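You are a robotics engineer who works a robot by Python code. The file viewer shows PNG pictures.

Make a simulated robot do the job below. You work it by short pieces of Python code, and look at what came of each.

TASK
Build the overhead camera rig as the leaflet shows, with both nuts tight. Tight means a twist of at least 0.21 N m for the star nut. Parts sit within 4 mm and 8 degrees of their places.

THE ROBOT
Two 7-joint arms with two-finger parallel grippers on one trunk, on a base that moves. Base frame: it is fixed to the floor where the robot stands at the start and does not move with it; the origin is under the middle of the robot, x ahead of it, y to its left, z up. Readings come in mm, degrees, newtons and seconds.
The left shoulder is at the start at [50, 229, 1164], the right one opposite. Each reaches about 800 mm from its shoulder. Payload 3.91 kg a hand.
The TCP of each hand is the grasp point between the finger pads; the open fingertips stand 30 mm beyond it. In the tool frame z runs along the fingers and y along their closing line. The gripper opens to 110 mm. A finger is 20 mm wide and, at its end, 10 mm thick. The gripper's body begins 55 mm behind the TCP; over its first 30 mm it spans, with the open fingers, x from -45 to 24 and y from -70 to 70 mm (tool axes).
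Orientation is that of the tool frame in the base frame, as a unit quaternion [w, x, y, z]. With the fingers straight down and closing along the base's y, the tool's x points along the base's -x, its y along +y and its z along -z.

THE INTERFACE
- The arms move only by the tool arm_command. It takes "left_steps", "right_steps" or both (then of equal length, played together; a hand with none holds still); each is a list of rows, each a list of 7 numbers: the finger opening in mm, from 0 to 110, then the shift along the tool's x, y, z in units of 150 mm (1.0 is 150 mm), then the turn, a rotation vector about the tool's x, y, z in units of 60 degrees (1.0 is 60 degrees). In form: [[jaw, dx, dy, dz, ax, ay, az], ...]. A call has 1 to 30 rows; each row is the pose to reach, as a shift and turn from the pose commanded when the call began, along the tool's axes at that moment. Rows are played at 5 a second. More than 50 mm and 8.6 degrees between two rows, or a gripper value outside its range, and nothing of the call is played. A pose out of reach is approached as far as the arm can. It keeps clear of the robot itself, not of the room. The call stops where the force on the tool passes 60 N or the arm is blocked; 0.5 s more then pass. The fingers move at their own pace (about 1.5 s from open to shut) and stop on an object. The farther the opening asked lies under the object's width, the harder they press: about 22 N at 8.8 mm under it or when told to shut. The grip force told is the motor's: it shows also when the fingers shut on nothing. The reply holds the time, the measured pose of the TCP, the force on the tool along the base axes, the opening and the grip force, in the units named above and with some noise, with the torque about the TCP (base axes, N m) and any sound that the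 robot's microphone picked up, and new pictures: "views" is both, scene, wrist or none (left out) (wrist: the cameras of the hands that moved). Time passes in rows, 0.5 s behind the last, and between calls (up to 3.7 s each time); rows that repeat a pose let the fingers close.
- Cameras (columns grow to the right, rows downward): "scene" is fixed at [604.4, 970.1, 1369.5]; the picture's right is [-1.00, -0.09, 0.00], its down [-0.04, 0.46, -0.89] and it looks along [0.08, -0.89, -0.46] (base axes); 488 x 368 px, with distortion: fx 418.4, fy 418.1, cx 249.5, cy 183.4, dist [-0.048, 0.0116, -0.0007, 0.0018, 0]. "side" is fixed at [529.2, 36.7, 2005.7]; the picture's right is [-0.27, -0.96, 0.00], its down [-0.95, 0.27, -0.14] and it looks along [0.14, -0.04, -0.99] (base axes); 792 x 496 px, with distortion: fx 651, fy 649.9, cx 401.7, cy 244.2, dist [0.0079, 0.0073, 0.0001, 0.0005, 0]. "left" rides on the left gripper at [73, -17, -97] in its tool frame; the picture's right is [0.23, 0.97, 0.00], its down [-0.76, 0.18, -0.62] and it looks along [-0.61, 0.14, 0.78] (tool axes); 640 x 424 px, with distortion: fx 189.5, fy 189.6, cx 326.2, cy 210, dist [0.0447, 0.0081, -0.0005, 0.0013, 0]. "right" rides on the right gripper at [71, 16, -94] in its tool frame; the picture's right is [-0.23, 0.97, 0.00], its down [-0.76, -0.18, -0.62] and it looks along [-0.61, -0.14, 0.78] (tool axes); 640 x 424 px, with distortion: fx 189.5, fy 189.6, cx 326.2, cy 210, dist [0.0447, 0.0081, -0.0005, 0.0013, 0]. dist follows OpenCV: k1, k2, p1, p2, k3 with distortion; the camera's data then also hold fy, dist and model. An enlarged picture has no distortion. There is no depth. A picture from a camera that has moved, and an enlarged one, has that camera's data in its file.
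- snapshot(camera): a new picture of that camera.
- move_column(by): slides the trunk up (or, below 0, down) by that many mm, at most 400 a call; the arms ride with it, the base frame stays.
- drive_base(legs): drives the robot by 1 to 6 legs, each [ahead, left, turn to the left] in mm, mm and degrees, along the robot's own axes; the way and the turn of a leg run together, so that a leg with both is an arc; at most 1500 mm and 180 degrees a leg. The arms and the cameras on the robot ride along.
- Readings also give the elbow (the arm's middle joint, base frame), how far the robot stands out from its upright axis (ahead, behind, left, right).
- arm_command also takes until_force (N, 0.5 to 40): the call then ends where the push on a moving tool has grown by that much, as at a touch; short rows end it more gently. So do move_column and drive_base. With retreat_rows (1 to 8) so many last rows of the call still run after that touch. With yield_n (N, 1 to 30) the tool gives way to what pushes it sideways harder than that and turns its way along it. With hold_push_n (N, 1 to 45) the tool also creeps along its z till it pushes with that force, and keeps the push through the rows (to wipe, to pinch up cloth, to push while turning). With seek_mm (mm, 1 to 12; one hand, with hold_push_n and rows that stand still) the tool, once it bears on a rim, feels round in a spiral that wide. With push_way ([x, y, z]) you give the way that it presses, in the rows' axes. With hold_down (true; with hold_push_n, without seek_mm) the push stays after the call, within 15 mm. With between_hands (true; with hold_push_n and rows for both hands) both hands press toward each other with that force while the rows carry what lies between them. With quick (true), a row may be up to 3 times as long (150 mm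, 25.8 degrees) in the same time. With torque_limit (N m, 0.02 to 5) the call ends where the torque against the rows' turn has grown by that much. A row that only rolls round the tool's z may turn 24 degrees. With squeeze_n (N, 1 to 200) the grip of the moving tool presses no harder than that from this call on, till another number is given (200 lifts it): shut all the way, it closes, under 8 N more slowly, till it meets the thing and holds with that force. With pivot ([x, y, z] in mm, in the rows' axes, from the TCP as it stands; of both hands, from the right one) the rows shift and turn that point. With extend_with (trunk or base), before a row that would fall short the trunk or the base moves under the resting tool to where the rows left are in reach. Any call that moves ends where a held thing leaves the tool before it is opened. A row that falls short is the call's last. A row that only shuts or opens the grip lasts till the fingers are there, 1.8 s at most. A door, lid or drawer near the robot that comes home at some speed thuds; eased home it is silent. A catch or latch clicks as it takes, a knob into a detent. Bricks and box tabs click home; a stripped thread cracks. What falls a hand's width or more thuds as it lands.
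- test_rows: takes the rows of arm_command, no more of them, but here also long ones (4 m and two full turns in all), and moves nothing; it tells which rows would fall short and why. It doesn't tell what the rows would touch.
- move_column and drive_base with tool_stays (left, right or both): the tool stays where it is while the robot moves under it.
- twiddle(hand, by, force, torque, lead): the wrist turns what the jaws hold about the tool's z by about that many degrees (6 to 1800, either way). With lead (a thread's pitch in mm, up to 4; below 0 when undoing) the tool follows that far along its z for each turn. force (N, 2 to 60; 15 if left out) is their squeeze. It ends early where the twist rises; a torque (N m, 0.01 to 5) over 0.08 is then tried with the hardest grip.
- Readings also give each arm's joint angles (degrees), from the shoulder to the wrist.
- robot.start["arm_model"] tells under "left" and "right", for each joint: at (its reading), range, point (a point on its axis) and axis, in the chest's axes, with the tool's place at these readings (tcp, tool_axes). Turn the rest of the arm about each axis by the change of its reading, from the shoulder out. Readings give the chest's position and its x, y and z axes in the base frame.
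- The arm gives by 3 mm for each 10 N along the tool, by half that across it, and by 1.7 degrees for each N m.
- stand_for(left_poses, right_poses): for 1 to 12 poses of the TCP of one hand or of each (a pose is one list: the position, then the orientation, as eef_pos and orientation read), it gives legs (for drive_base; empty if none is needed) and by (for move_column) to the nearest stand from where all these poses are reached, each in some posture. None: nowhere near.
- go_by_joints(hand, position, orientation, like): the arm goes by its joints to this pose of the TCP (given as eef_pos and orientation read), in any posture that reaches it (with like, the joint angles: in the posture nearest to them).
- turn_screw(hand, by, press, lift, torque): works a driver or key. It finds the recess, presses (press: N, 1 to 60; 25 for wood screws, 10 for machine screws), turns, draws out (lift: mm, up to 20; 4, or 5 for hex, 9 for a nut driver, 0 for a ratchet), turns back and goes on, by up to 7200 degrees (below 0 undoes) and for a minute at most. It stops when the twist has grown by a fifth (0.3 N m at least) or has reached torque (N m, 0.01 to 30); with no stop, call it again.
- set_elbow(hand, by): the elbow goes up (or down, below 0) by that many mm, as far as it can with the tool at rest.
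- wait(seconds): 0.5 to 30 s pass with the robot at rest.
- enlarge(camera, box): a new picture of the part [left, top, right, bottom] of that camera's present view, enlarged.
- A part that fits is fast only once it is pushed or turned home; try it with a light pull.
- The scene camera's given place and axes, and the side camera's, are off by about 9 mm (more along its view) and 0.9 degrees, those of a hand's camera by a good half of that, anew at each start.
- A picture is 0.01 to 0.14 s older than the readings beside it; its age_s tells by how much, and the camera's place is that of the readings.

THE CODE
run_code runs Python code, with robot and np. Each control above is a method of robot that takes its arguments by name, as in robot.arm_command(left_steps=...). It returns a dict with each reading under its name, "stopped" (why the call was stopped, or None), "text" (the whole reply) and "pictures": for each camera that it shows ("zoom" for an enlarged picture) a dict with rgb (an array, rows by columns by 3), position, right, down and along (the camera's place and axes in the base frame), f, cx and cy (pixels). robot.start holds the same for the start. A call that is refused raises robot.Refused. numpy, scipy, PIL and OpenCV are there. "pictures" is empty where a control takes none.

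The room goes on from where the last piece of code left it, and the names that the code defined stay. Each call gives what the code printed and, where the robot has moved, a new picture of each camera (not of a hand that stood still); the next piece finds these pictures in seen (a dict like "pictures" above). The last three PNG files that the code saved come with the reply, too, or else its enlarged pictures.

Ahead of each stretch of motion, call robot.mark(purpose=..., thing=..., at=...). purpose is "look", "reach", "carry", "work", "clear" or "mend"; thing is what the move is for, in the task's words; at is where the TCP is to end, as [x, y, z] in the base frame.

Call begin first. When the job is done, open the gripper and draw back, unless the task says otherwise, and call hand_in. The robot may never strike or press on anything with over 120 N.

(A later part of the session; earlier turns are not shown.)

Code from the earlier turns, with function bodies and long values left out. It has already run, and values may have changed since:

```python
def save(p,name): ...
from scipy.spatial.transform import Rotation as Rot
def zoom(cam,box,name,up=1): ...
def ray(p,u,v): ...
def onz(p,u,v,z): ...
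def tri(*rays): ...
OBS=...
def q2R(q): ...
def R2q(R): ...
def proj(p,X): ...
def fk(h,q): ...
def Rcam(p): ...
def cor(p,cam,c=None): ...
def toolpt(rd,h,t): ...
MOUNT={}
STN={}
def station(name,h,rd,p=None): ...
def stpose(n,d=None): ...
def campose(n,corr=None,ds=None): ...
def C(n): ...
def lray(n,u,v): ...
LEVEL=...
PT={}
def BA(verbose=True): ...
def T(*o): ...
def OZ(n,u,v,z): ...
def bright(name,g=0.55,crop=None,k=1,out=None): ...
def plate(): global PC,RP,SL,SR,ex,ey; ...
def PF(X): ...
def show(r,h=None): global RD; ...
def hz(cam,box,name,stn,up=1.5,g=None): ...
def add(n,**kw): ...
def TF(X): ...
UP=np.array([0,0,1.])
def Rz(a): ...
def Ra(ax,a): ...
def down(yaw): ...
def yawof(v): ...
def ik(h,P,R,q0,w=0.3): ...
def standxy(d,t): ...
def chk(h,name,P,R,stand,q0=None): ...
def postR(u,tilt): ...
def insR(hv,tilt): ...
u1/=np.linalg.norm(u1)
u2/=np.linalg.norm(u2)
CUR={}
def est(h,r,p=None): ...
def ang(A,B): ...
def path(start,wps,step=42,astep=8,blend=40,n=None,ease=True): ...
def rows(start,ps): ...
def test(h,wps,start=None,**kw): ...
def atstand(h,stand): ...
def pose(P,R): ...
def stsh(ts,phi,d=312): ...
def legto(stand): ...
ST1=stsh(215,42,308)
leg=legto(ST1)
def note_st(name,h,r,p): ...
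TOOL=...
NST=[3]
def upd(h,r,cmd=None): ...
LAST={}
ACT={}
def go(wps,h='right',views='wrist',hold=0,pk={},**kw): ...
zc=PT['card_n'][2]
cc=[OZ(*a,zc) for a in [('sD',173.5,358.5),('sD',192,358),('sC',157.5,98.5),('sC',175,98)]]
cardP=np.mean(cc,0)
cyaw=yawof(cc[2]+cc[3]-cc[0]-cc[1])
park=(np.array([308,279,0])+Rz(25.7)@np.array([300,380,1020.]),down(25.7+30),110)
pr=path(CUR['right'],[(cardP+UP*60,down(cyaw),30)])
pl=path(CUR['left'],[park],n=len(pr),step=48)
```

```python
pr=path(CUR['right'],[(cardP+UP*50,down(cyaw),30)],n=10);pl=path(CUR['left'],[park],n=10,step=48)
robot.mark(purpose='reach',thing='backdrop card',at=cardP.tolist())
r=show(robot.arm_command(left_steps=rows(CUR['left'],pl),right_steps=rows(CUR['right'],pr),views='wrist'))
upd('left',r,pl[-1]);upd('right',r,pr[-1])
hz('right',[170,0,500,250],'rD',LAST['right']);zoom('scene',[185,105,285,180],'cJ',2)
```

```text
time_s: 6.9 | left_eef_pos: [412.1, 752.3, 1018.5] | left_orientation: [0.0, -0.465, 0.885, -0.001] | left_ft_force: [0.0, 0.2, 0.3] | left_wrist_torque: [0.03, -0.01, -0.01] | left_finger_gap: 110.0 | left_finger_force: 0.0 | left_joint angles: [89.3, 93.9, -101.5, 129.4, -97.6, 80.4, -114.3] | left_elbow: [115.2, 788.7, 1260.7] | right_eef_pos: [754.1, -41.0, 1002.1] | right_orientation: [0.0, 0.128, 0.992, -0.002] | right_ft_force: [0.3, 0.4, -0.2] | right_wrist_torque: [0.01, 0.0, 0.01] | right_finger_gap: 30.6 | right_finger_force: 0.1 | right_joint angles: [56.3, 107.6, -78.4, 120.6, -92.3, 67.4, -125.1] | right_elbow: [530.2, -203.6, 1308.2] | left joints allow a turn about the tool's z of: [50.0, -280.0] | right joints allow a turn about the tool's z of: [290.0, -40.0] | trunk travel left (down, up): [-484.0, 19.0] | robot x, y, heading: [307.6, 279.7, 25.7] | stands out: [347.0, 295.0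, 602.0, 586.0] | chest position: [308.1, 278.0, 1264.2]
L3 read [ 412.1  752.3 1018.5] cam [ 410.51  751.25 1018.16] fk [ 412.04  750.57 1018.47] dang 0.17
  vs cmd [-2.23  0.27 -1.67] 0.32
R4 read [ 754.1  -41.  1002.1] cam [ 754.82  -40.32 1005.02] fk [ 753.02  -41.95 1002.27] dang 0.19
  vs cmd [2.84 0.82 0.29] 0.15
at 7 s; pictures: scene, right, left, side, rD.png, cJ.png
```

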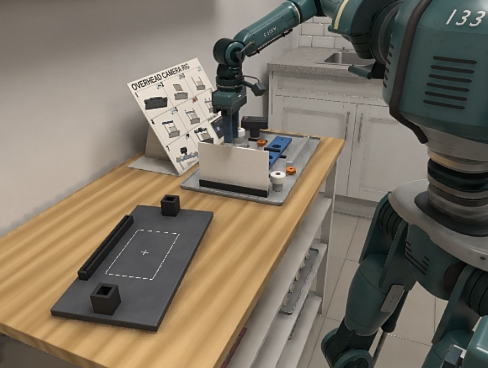

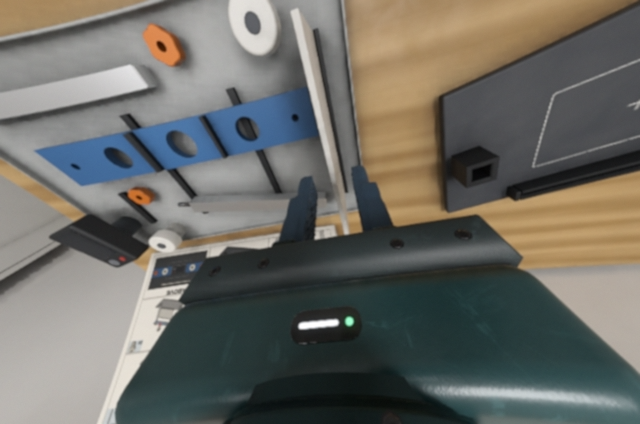

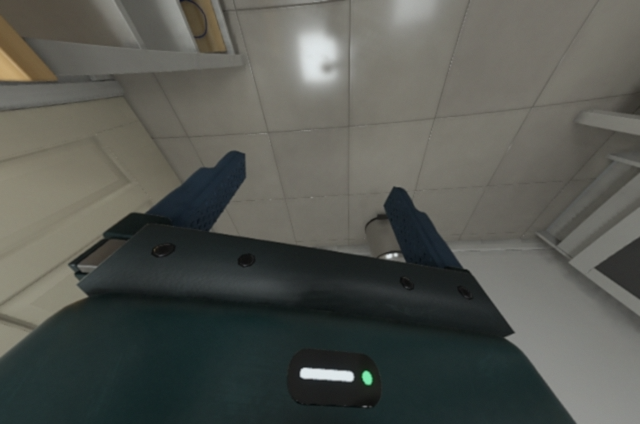

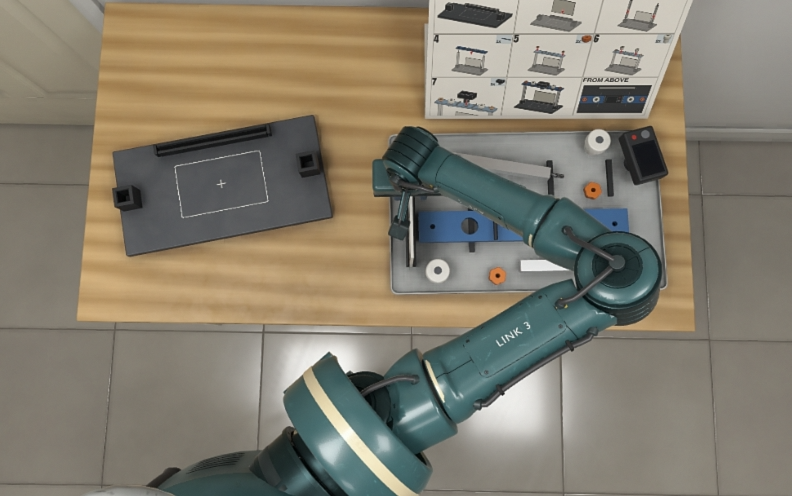

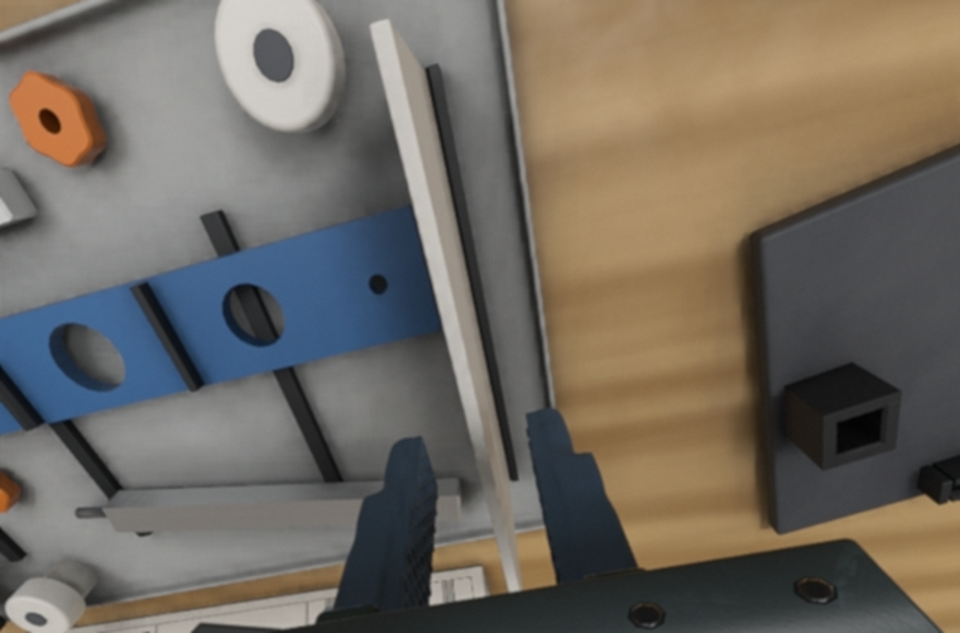

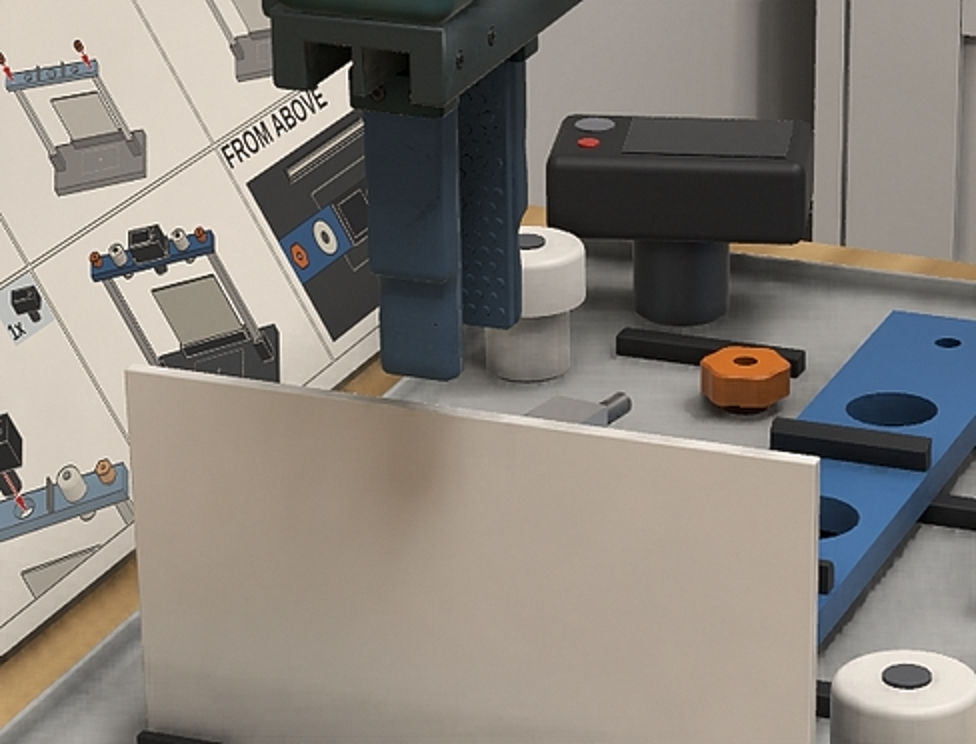

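```python
OBS['brL']=[('sD',316,153)]
add('rD',lamp1=(273.5,55),nut1=(50.5,121),brL=(378,284.5),brL2=(253.5,315),brC=(87.5,356.5),card_n=(388,19),lamp2=(35,619),sockR_nl_b=(851,363),sockR_nl=(901,391),sockR_fl=(896,447),sockR_fr=(824,468.5))
TOOL+=[('cJ',421,377.5,'R4',(0,24.8,29.7),0.5),('rD',420,437,'R4',(9.6,-15.3,29.6),0.5),('rD',527,414,'R4',(9.6,15.3,29.6),0.5)]
LEVEL.append(['brL','brL2','brC','brR2','brR','br_fr','br_nr'])
BA(['cross','nut','lamp','card','br']);plate()
def rep():
    for n,s in STN.items():
        if 'Pr' in s and s['h']=='right':
            P,R=stpose(n);print(n,'read-ba',s['Pr']-P,'fk-ba',s['Pf']-P,'cam-ba(tool)',R.T@(s['Pc']-P),'rot cam',np.degrees(Rot.from_matrix(R.T@s['Rc']).as_rotvec()),'rot read',np.degrees(Rot.from_matrix(R.T@s['Rr']).as_rotvec()))
rep()
zc=PT['card_n'][2];cc=[OZ(*a,zc) for a in [('sD',173.5,358.5),('sD',192,358),('sC',157.5,98.5),('sC',175,98)]]
cardP=np.mean(cc,0);cyaw=yawof(cc[2]+cc[3]-cc[0]-cc[1]);print(cardP,cyaw,stpose('R4')[0],CUR['right'][0])
```

```text
side [ 0.46 -0.03  0.17] [ 0.13  3.56 -0.33]
scene [ 0.3  -0.26  0.13] [-1.82  4.47  6.37]
left [ 0.19  0.35 -0.39] [3.45 1.3  0.97]
right [ 0.57 -0.32 -0.02] [ -4.4    4.41 -14.94]
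L0 [0.05 0.   0.02] [0.53 0.28 0.42]
R0 [-0.03  0.03 -0.  ] [ 0.54 -0.2  -0.65]
L1 [-0.   -0.05  0.04] [0.23 0.   0.22]
R1 [0.02 0.03 0.01] [-0.12  0.15 -0.14]
L2 [-0.08  0.03 -0.03] [ 0.18 -0.1   0.03]
R2 [-0.06  0.02 -0.01] [-0.5  -0.42 -0.02]
L3 [ 0. -0.  0.] [ 0. -0.  0.]
R4 [ 0.01 -0.03  0.02] [-0.91  0.26  0.19]
cross [897.77 278.47 838.2 ] [0.1 0.1 0.1 0.1 0.5 0.4 0.2]
lamp1 [631.84 -57.21 872.77] [0.1 0.1 0.  0.4 0.4 0.1 0.2]
lamp2 [ 780.37 -403.95  872.8 ] [0.  0.1 0.2 0.3 0.8]
nut1 [ 596.49 -160.56  841.02] [0.1 0.1 0.1 0.2 0.5 0.3 0.3 0.5]
nut2 [ 699.58 -375.21  840.95] [0.2 0.2 0.1 0.5 0.1 0.2 0.3]
brR [ 629.01 -391.47  843.81] [0.1 0.1 0.1 0.  0.2]
brR2 [ 646.24 -326.81  843.86] [0.1 0.  0.2 0.2 0.2 0.2]
brC [ 671.39 -232.28  843.71] [0.1 0.2 0.2 0.4 0.5 0.8]
brL2 [ 696.61 -137.58  843.77] [0.1 0.3 0.3 0.2]
br_fr [ 649.48 -422.7   843.62] [0.1 0.3 0.3]
br_nr [ 595.73 -408.25  843.79] [0.1 0.2 0.3]
card_n [655.92 -13.91 953.32] [0.2 0.2 0.2 0.3]
card_f [848.93 -64.6  953.23] [0.  0.1]
brL [714.15 -73.04 843.77] [0.1 0.3]
tool [0.7 0.2 0.6 0.6 0.8 0.8 0.6 0.8 0.3 0.5 0.5 0.3 0.2 0.3 0.2 1.  1.2 1. ]
span 329.9922859090445
[911.22 442.9  877.69] [884.11 114.03 877.68] [897.66 278.47 838.2 ] -4.712233432103724
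R2 read-ba [ 1.08 -0.64 -1.18] fk-ba [1.06 0.57 0.25] cam-ba(tool) [-0.56  1.36 -1.22] rot cam [-0.1  -0.08 -0.03] rot read [ 0.01 -0.02 -0.  ]
R4 read-ba [ 0.55 -0.59 -1.65] fk-ba [-0.53 -1.54 -1.49] cam-ba(tool) [-1.21  0.4  -1.26] rot cam [-0.06  0.05  0.07] rot read [ 0.1   0.02 -0.03]
[751.94 -41.42 953.32] -14.742640223812463 [ 753.55  -40.41 1003.75] [ 751.62  -41.48 1003.27]
at 7 s; pictures: none, as the robot has not moved
```

```python
def rebase(P=None,R=None,h='right'):
    CUR[h]=(CUR[h][0] if P is None else np.array(P,float),CUR[h][1] if R is None else R,CUR[h][2])
rebase(*stpose('R4'))
gC=cardP-UP*5
robot.mark(purpose='reach',thing='backdrop card',at=gC.tolist())
def grasp(P,R,jaw,pk=dict(step=25),via=[],**kw):
    ps=path(CUR['right'],via+[(P,R,jaw)],**pk);ps+=[(P,R,0)]
    r=robot.arm_command(right_steps=rows(CUR['right'],ps),views='wrist',**kw);print(len(ps),'rows; stopped:',r['stopped']);show(r,'right');upd('right',r,ps[-1]);return r
r=grasp(gC,down(cyaw),30)
```

```text
5 rows; stopped: None
time_s: 8.7 | right_eef_pos: [752.1, -42.6, 946.9] | right_orientation: [0.0, 0.128, 0.992, 0.0] | right_ft_force: [0.0, -0.7, -0.8] | right_wrist_torque: [-0.04, 0.0, -0.01] | right_finger_gap: 4.7 | right_finger_force: 22.0 | right_joint angles: [51.7, 103.0, -84.2, 117.1, -97.4, 58.1, -123.0] | right_elbow: [552.2, -198.9, 1295.7] | right joints allow a turn about the tool's z of: [290.0, -50.0] | trunk travel left (down, up): [-484.0, 19.0] | robot x, y, heading: [307.7, 279.7, 25.7] | stands out: [348.0, 295.0, 602.0, 590.0] | chest position: [308.2, 277.9, 1264.2]
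R5 read [752.1 -42.6 946.9] cam [752.37 -40.25 948.54] fk [751.18 -42.17 946.34] dang 0.36
  vs cmd [ 0.29 -0.01 -0.6 ] 0.19
at 9 s; pictures: scene, right, side
```

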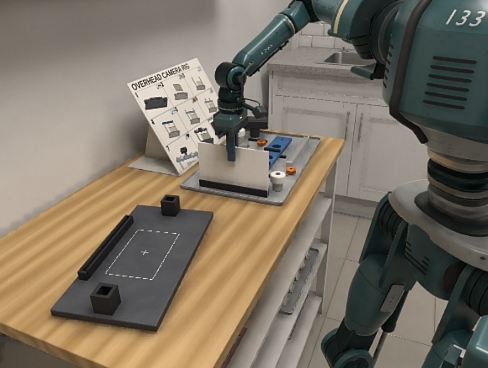

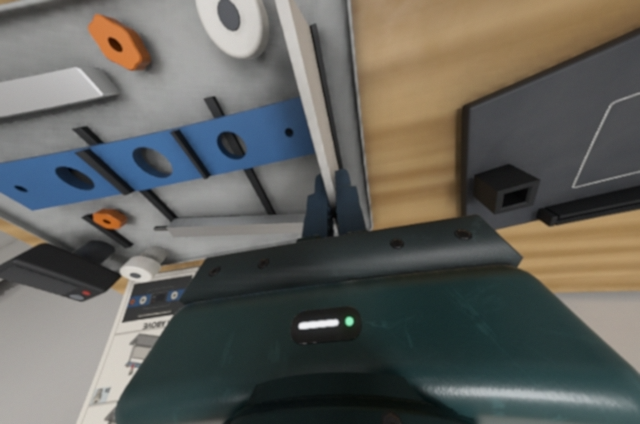

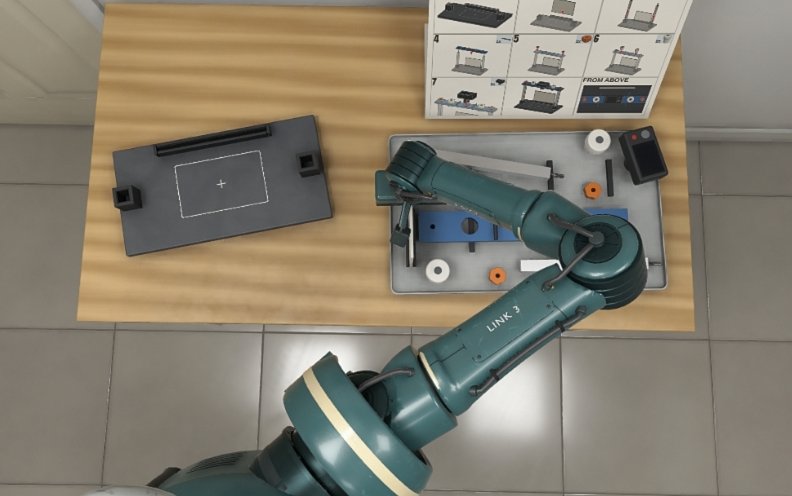

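```python
PY=yawof(ex)
slotC=np.mean([PT['slot_'+k] for k in ['nl','nr','fl','fr']],0);print(PF(slotC))
sP=PC+ex*PF(slotC)[0]+UP*124.5
robot.mark(purpose='carry',thing='backdrop card',at=sP.tolist())
r=go([(gC+UP*95,down(cyaw),0),(sP+UP*80,down(PY-90),0),(sP+UP*29,down(PY-90),0)],pk=dict(step=36,astep=7.5,blend=45))
hz('right',[230,0,430,240],'rE',LAST['right'],g=0.7);zoom('scene',[45,125,165,290],'cK',2);bright('cK',0.7);zoom('side',[105,60,300,175],'sJ',1.5);bright('sJ',0.7)
```

```text
[81.2   0.02 19.37]
16 rows; stopped: None
time_s: 12.9 | right_eef_pos: [978.3, 271.5, 991.9] | right_orientation: [0.001, 0.736, 0.677, 0.002] | right_ft_force: [0.3, -0.5, -0.1] | right_wrist_torque: [-0.01, -0.03, -0.01] | right_finger_gap: 4.5 | right_finger_force: 21.8 | right_joint angles: [72.0, 32.7, -69.0, 55.3, -108.8, 89.9, -39.7] | right_elbow: [752.3, 72.4, 1185.4] | right joints allow a turn about the tool's z of: [220.0, -130.0] | trunk travel left (down, up): [-484.0, 19.0] | robot x, y, heading: [307.7, 279.8, 25.7] | stands out: [676.0, 295.0, 602.0, 448.0] | chest position: [308.2, 277.9, 1264.3]
R6 read [978.3 271.5 991.9] cam [978.49 272.45 993.23] fk [977.8  270.8  992.17] dang 0.19
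  vs cmd [-0.19  0.18  0.87] 0.36
at 13 s; pictures: scene, right, side, rE.png, cK.png, sJ.png
```

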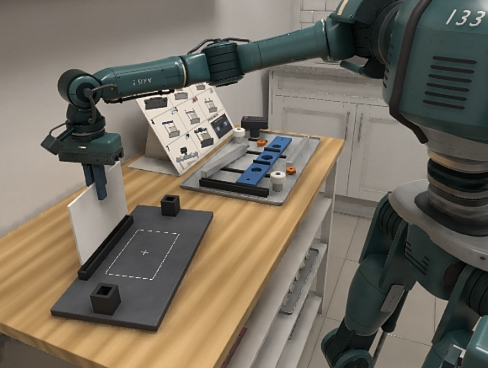

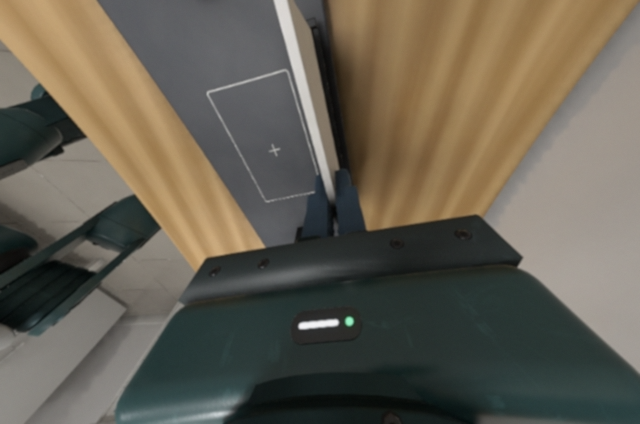

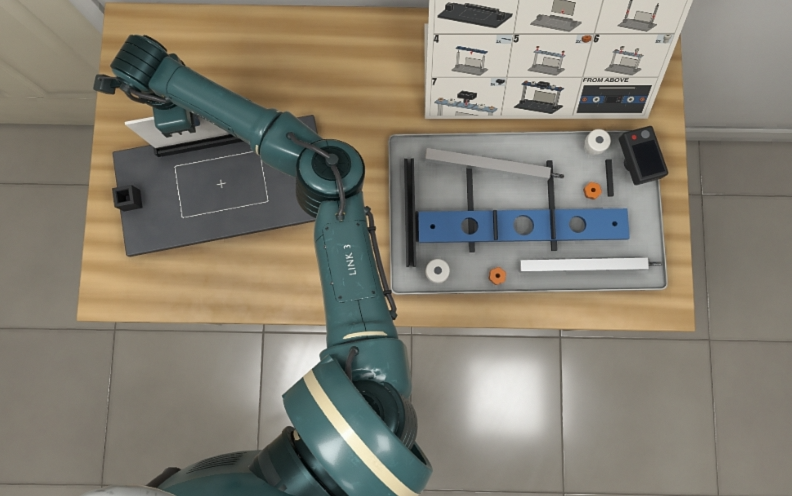

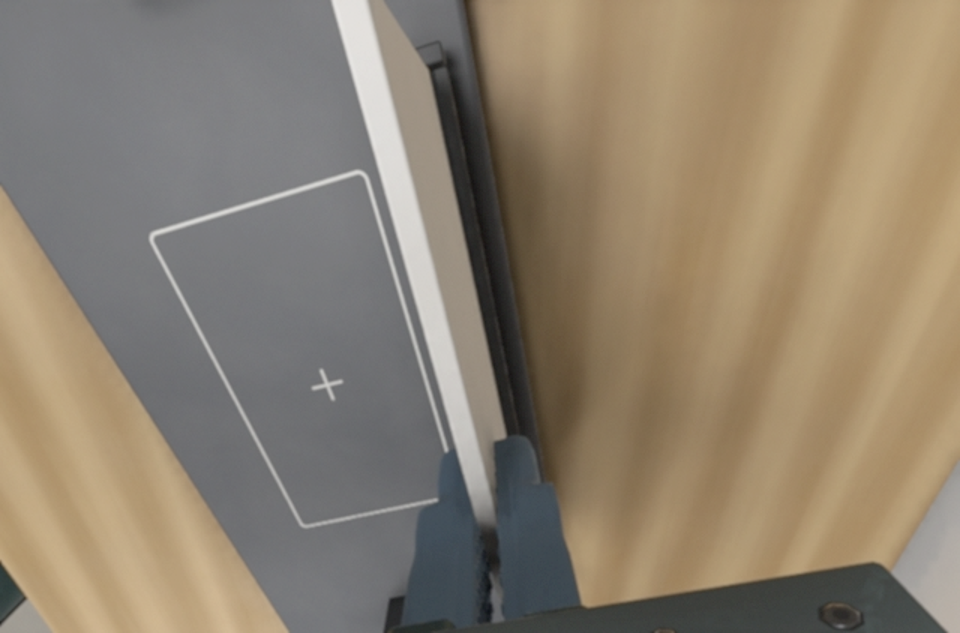

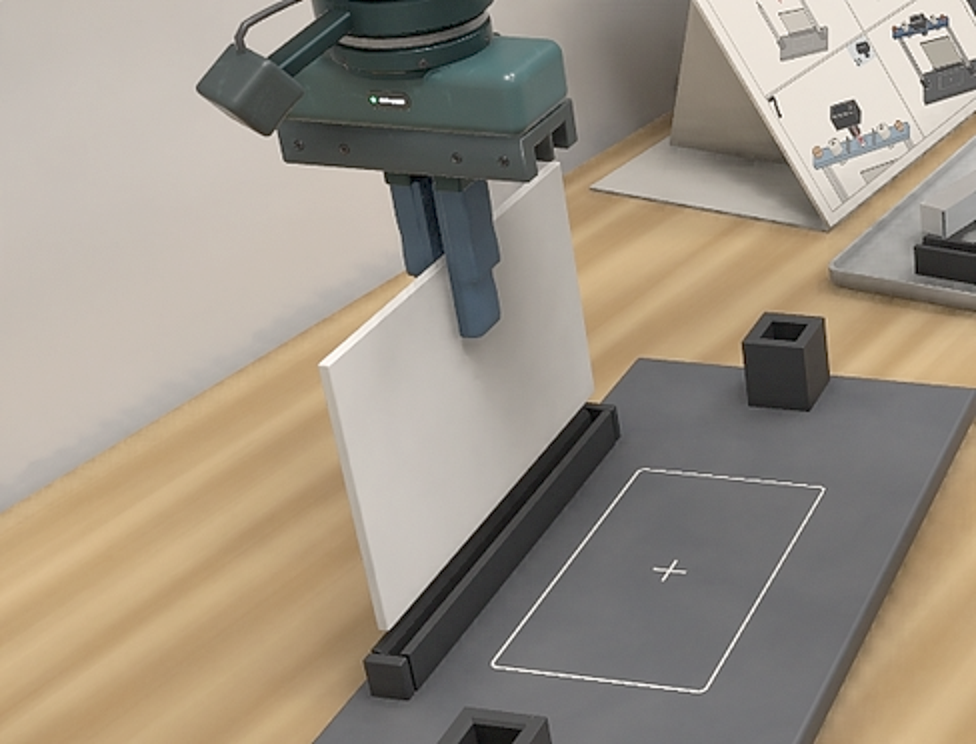

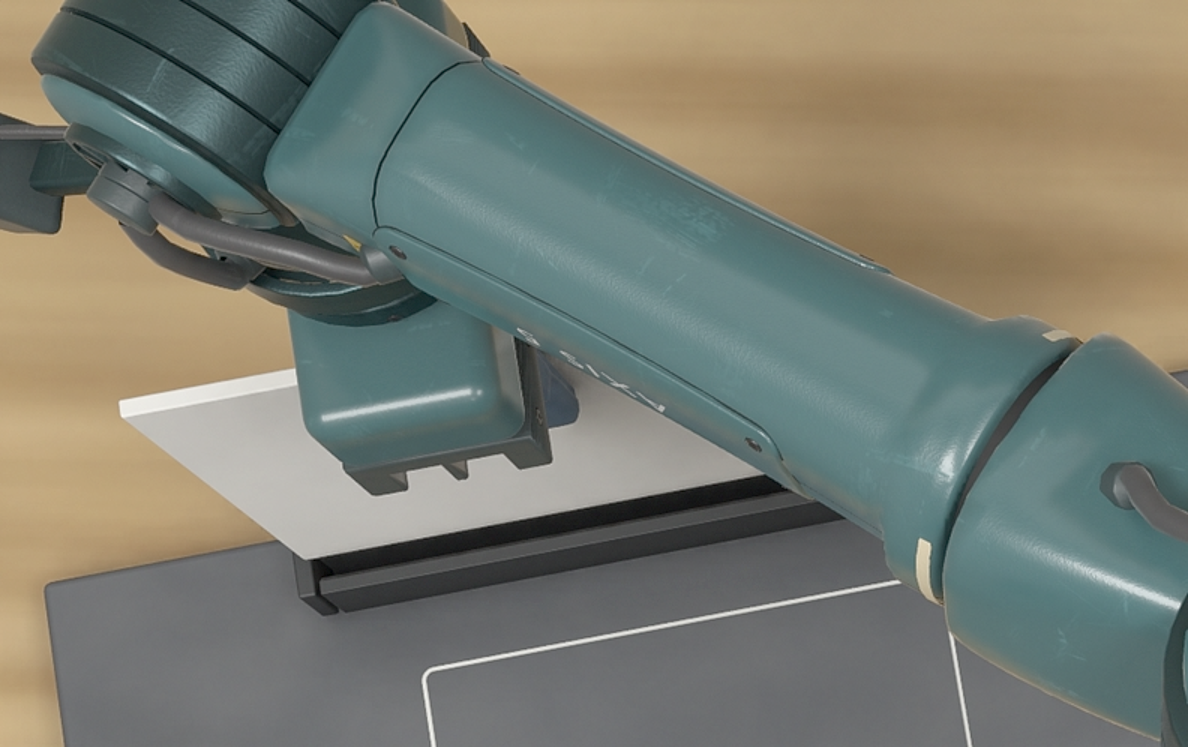

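```python
add('rE',cross=(327.5,384.5),rect_nl=(152.5,236),rect_fl=(363,173),rect_nr=(303.5,525.5))
BA(['cross']);plate();rep()
a,e=T(('cK',386,630),('sJ',304,560));b,e2=T(('cK',329,367),('sJ',121.5,416));print(PF(a),e,PF(b),e2)
print(PF(OZ('cK',594.5,392,a[2])),PF(OZ('sJ',765,475.5,a[2])),PF(OZ('cK',560,163,b[2])))
```

```text
side [ 0.44 -0.01  0.19] [ 0.01  3.38 -0.02]
scene [ 0.3  -0.23  0.12] [-2.1   4.49  6.99]
left [ 0.22  0.32 -0.37] [3.49 1.36 1.02]
right [ 0.6  -0.36 -0.02] [ -4.31   4.54 -15.02]
L0 [0.05 0.   0.02] [0.55 0.24 0.4 ]
R0 [-0.03  0.03 -0.  ] [ 0.46 -0.19 -0.61]
L1 [ 0.   -0.05  0.04] [ 0.27 -0.04  0.19]
R1 [0.03 0.02 0.02] [-0.08  0.18 -0.11]
L2 [-0.08  0.03 -0.04] [ 0.21 -0.17  0.01]
R2 [-0.06  0.02 -0.02] [-0.52 -0.44 -0.08]
L3 [ 0.  0. -0.] [ 0.  0. -0.]
R4 [ 0.01 -0.04  0.02] [-1.02  0.06  0.08]
R5 [-0. -0. -0.] [-0.  0.  0.]
R6 [ 0.03  0.01 -0.  ] [0.03 0.32 0.19]
cross [897.54 278.09 838.12] [0.1 0.1 0.1 0.1 0.5 0.4 0.1 0.2]
tool [0.7 0.2 0.6 0.6 0.8 0.9 0.6 0.8 0.3 0.5 0.4 0.2 0.1 0.3 0.2 1.1 1.3 1. ]
span 329.87941289739837
[911.06 442.47 877.59] [883.86 113.71 877.59] [897.46 278.09 838.12] -4.7291751255904755
R2 read-ba [ 1.1  -0.62 -1.12] fk-ba [1.08 0.59 0.31] cam-ba(tool) [-0.59  1.37 -1.28] rot cam [-0.1  -0.08 -0.03] rot read [ 0.01 -0.02 -0.01]
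R4 read-ba [ 0.66 -0.4  -1.54] fk-ba [-0.42 -1.35 -1.37] cam-ba(tool) [-1.27  0.62 -1.38] rot cam [-0.06  0.05  0.08] rot read [ 0.1   0.02 -0.03]
R5 read-ba [-0.13 -1.18 -0.82] fk-ba [-1.05 -0.74 -1.38] cam-ba(tool) [ 0.17  1.17 -0.82] rot cam [-0.14  0.12 -0.01] rot read [ 0.14 -0.12  0.01]
R6 read-ba [-0.13 -0.79 -0.85] fk-ba [-0.63 -1.49 -0.58] cam-ba(tool) [ 0.16  0.05 -0.48] rot cam [-0.1  -0.01  0.02] rot read [ 0.08 -0.04 -0.02]
[ 79.91 100.    31.66] [0.7, 0.7] [ 78.93  99.77 160.  ] [0.1, 0.1]
[ 79.01 -98.44  31.66] [ 78.58 -38.14  31.66] [ 78.79 -99.78 160.  ]
at 13 s; pictures: none, as the robot has not moved
```

```python
P,R,_=CUR['right'];P=P-ex*0.3-ey*0.3
robot.mark(purpose='carry',thing='backdrop card',at=(P-UP*31).tolist())
r=go([(P-UP*34,R,0)],pk=dict(step=5,ease=False),until_force=7)
```

```text
7 rows; stopped: None
time_s: 14.7 | right_eef_pos: [977.8, 270.4, 961.8] | right_orientation: [0.001, 0.736, 0.677, 0.0] | right_ft_force: [0.5, -0.2, 4.7] | right_wrist_torque: [0.01, 0.0, 0.01] | right_finger_gap: 4.5 | right_finger_force: 22.0 | right_joint angles: [69.5, 31.6, -69.7, 52.6, -109.4, 86.4, -41.0] | right_elbow: [751.4, 73.6, 1176.1] | right joints allow a turn about the tool's z of: [220.0, -130.0] | trunk travel left (down, up): [-484.0, 19.0] | robot x, y, heading: [307.6, 279.7, 25.7] | stands out: [676.0, 295.0, 602.0, 441.0] | chest position: [307.4, 279.3, 1264.2]
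R7 read [977.8 270.4 961.8] cam [978.28 269.98 961.7 ] fk [977.24 270.63 960.72] dang 0.30
  vs cmd [-0.22 -1.33  4.06] 0.22
at 15 s; pictures: scene, right, side
```

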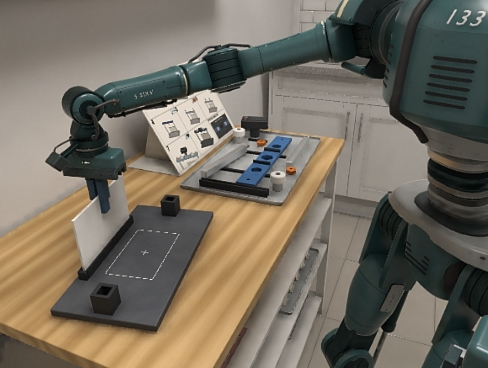

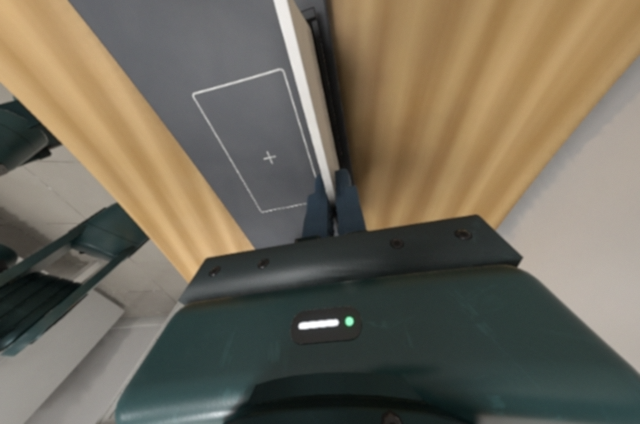

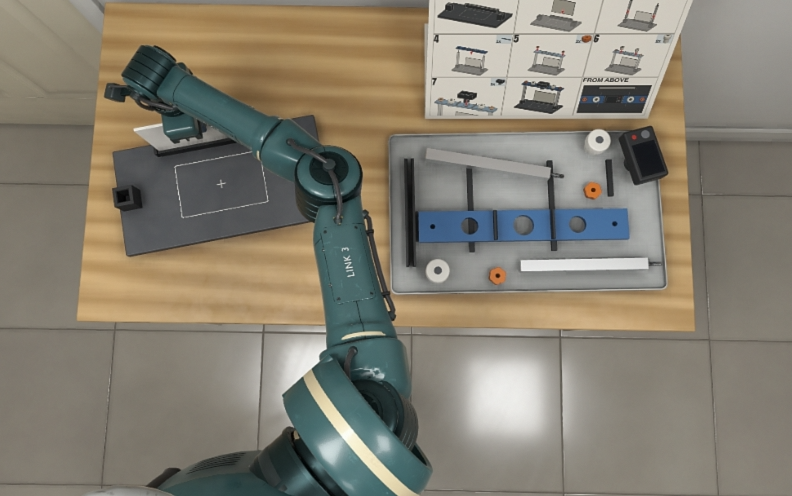

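```python
zoom('scene',[60,205,125,290],'cL',2);bright('cL',0.7);zoom('side',[120,100,252,180],'sK',1.5);bright('sK',0.7)
for n in ['cL','sK']: print(proj(C(n),PC+RP@np.array([79,99.7,129])))
```

```text
[[316.59 144.31]]
[[116.88 288.8 ]]
at 15 s; pictures: cL.png, sK.png
```

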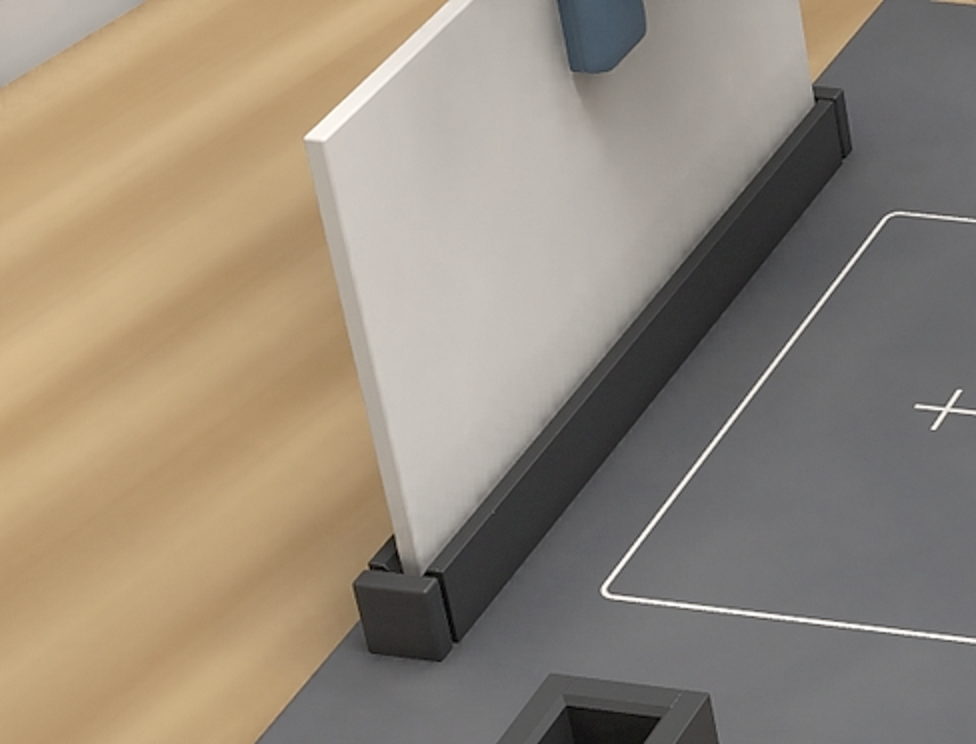

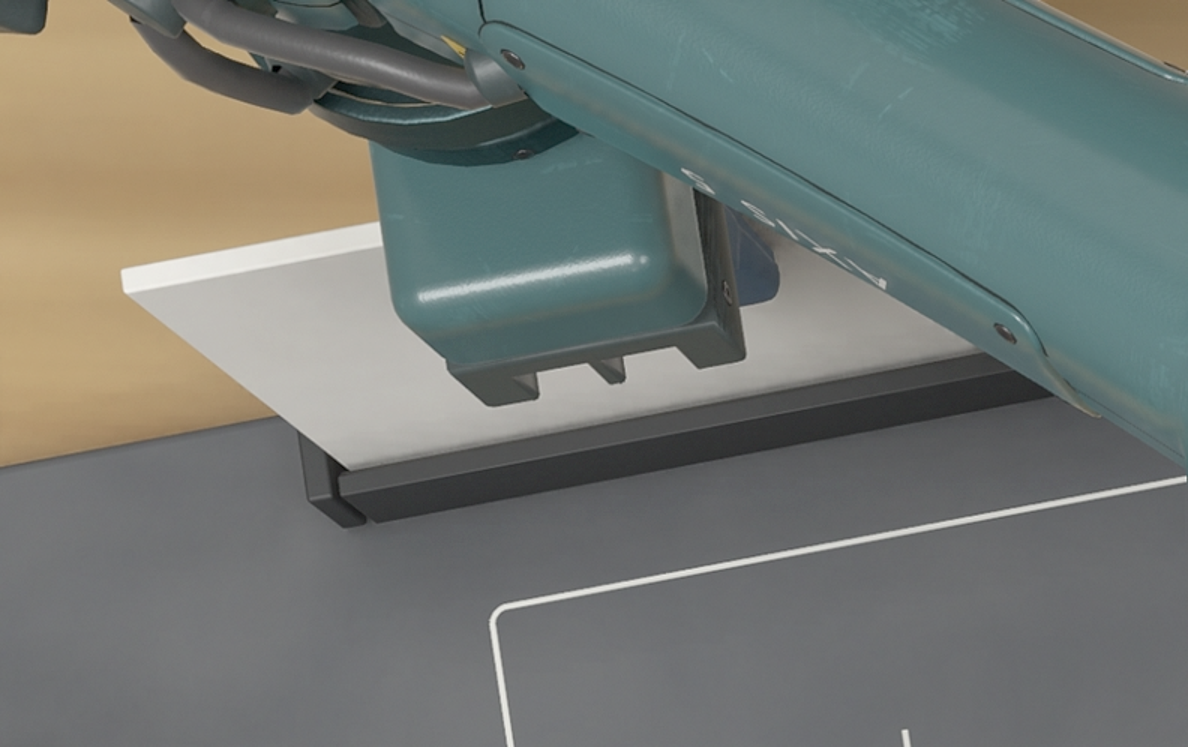

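```python
print(PF(T(('cL',324,141),('sK',124,292))[0]))
def postgeom():
    global top1,u1,top2,u2
    top1=(PT['p1_nr']+PT['p1_fr'])/2-UP*10;f=(PT['p1_nl']+PT['p1_fl'])/2-UP*10;u1=top1-f;u1[2]=0;print('len',np.linalg.norm(u1));u1/=np.linalg.norm(u1)
    z2=PT['p2_fr'][2];c=[OZ(*a,z2) for a in [('sE',142.5,343),('sE',133,412),('sC',281,151),('sC',271,219)]]
    top2=(c[0]+c[1])/2-UP*10;u2=(c[0]+c[1]-c[2]-c[3])/2;print('len',np.linalg.norm(u2));u2/=np.linalg.norm(u2);print(top1,u1,top2,u2)
postgeom()
TL=30
Rg1=postR(u1,TL);g1=top1-u1*111+UP*3.5-Rg1[:,2]*22.5;print(g1)
P,R,_=CUR['right'];P0=P+UP*2
ps=[(P0,R,30)]+path((P0,R,30),[(P0+UP*85,R,38),(g1+UP*140+np.array([40,60,0]),Rg1,38),(g1+UP*45,Rg1,38)],step=45,blend=45)
print(len(ps),robot.test_rows(right_steps=rows(CUR['right'],ps))['text']);print([p[0].round() for p in ps[:5]])
```

```text
[ 78.08  98.45 129.13]
len 227.71404236041002
len 228.15792972859236
[ 543.83 -425.79  833.91] [-0.26 -0.97  0.  ] [ 749.8  -306.38  841.27] [-0.42 -0.91  0.  ]
[ 569.27 -329.33  856.89]
22 every row is in reach
[array([978., 272., 960.]), array([978., 272., 981.]), array([ 976.,  268., 1023.]), array([ 956.,  239., 1042.]), array([ 932.,  203., 1039.])]
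at 15 s; pictures: scene, side
```

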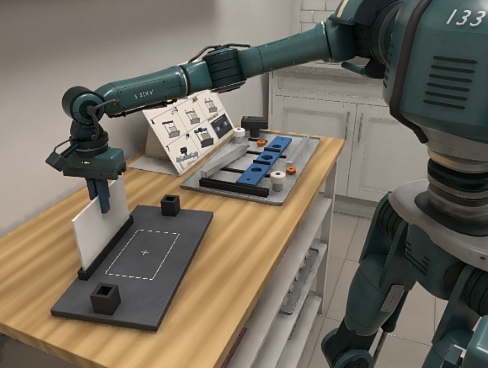

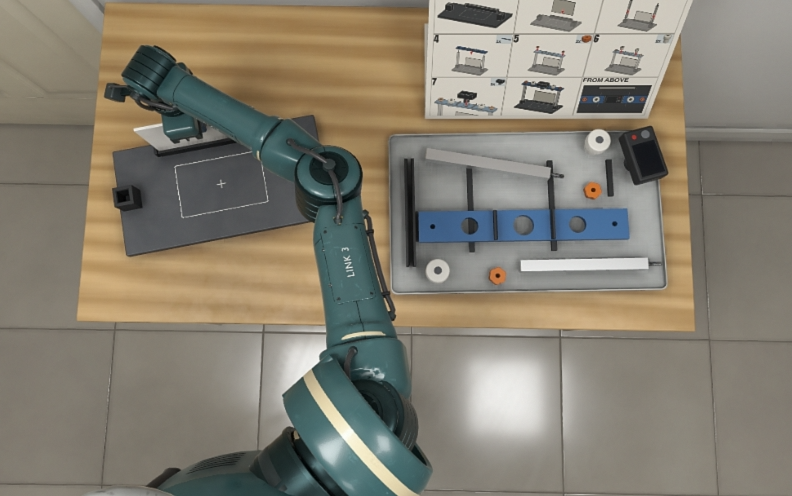

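```python
def play(ps,views='wrist',h='right',**kw):
    assert len(ps)<=30,len(ps)
    r=robot.arm_command(**{h+'_steps':rows(CUR[h],ps)},views=views,**kw);print(len(ps),'rows; stopped:',r['stopped']);show(r,h);upd(h,r,ps[-1]);return r
def release(jaw,wps,pk={},views='none'):
    P,R,_=CUR['right'];return play([(P,R,jaw)]+path((P,R,jaw),wps,**pk),views=views)
P,R,_=CUR['right']
robot.mark(purpose='clear',thing='backdrop card',at=(P+UP*65).tolist())
r=release(24,[(P+UP*65,R,30)])
if r['stopped'] is None:
    robot.mark(purpose='reach',thing='post',at=g1.tolist())
    r=go([(P+UP*80-ex*60-ey*60,R,38),(g1+UP*130+np.array([40,60,0]),Rg1,38),(g1+UP*45,Rg1,38)],pk=dict(step=44,blend=60))
    hz('right',[200,0,480,240],'rF',LAST['right']);zoom('scene',[255,100,345,185],'cM',2);zoom('side',[120,90,280,190],'sL',1.5)
```

```text
3 rows; stopped: None
time_s: 16.9 | right_eef_pos: [975.1, 272.1, 1022.1] | right_orientation: [0.0, 0.736, 0.677, 0.0] | right_ft_force: [0.7, 0.4, -0.7] | right_wrist_torque: [0.02, 0.03, -0.01] | right_finger_gap: 30.4 | right_finger_force: 0.1 | right_joint angles: [74.5, 33.6, -68.7, 57.5, -107.6, 93.3, -38.6] | right_elbow: [754.1, 67.9, 1200.2] | right joints allow a turn about the tool's z of: [230.0, -130.0] | trunk travel left (down, up): [-484.0, 19.0] | robot x, y, heading: [307.7, 279.7, 25.7] | stands out: [675.0, 295.0, 602.0, 452.0] | chest position: [309.5, 278.5, 1264.2]
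  vs cmd [-3.16  0.58 -0.6 ] 0.07
19 rows; stopped: None
time_s: 21.1 | right_eef_pos: [568.1, -331.5, 898.5] | right_orientation: [-0.16, 0.764, 0.591, 0.206] | right_ft_force: [0.5, 0.4, -0.6] | right_wrist_torque: [-0.04, 0.0, 0.02] | right_finger_gap: 38.5 | right_finger_force: 0.1 | right_joint angles: [97.2, 127.3, -136.1, 54.0, -43.4, 76.5, -138.3] | right_elbow: [407.0, -209.3, 1228.3] | right joints allow a turn about the tool's z of: [320.0, -40.0] | trunk travel left (down, up): [-484.0, 19.0] | robot x, y, heading: [307.6, 279.7, 25.7] | stands out: [347.0, 295.0, 602.0, 780.0] | chest position: [309.3, 278.3, 1263.7]
R8 read [ 568.1 -331.5  898.5] cam [ 567.27 -330.22  901.65] fk [ 569.16 -330.64  899.15] dang 0.14
  vs cmd [-1.59 -1.52 -1.82] 0.30
at 21 s; pictures: scene, right, side, rF.png, cM.png, sL.png
```

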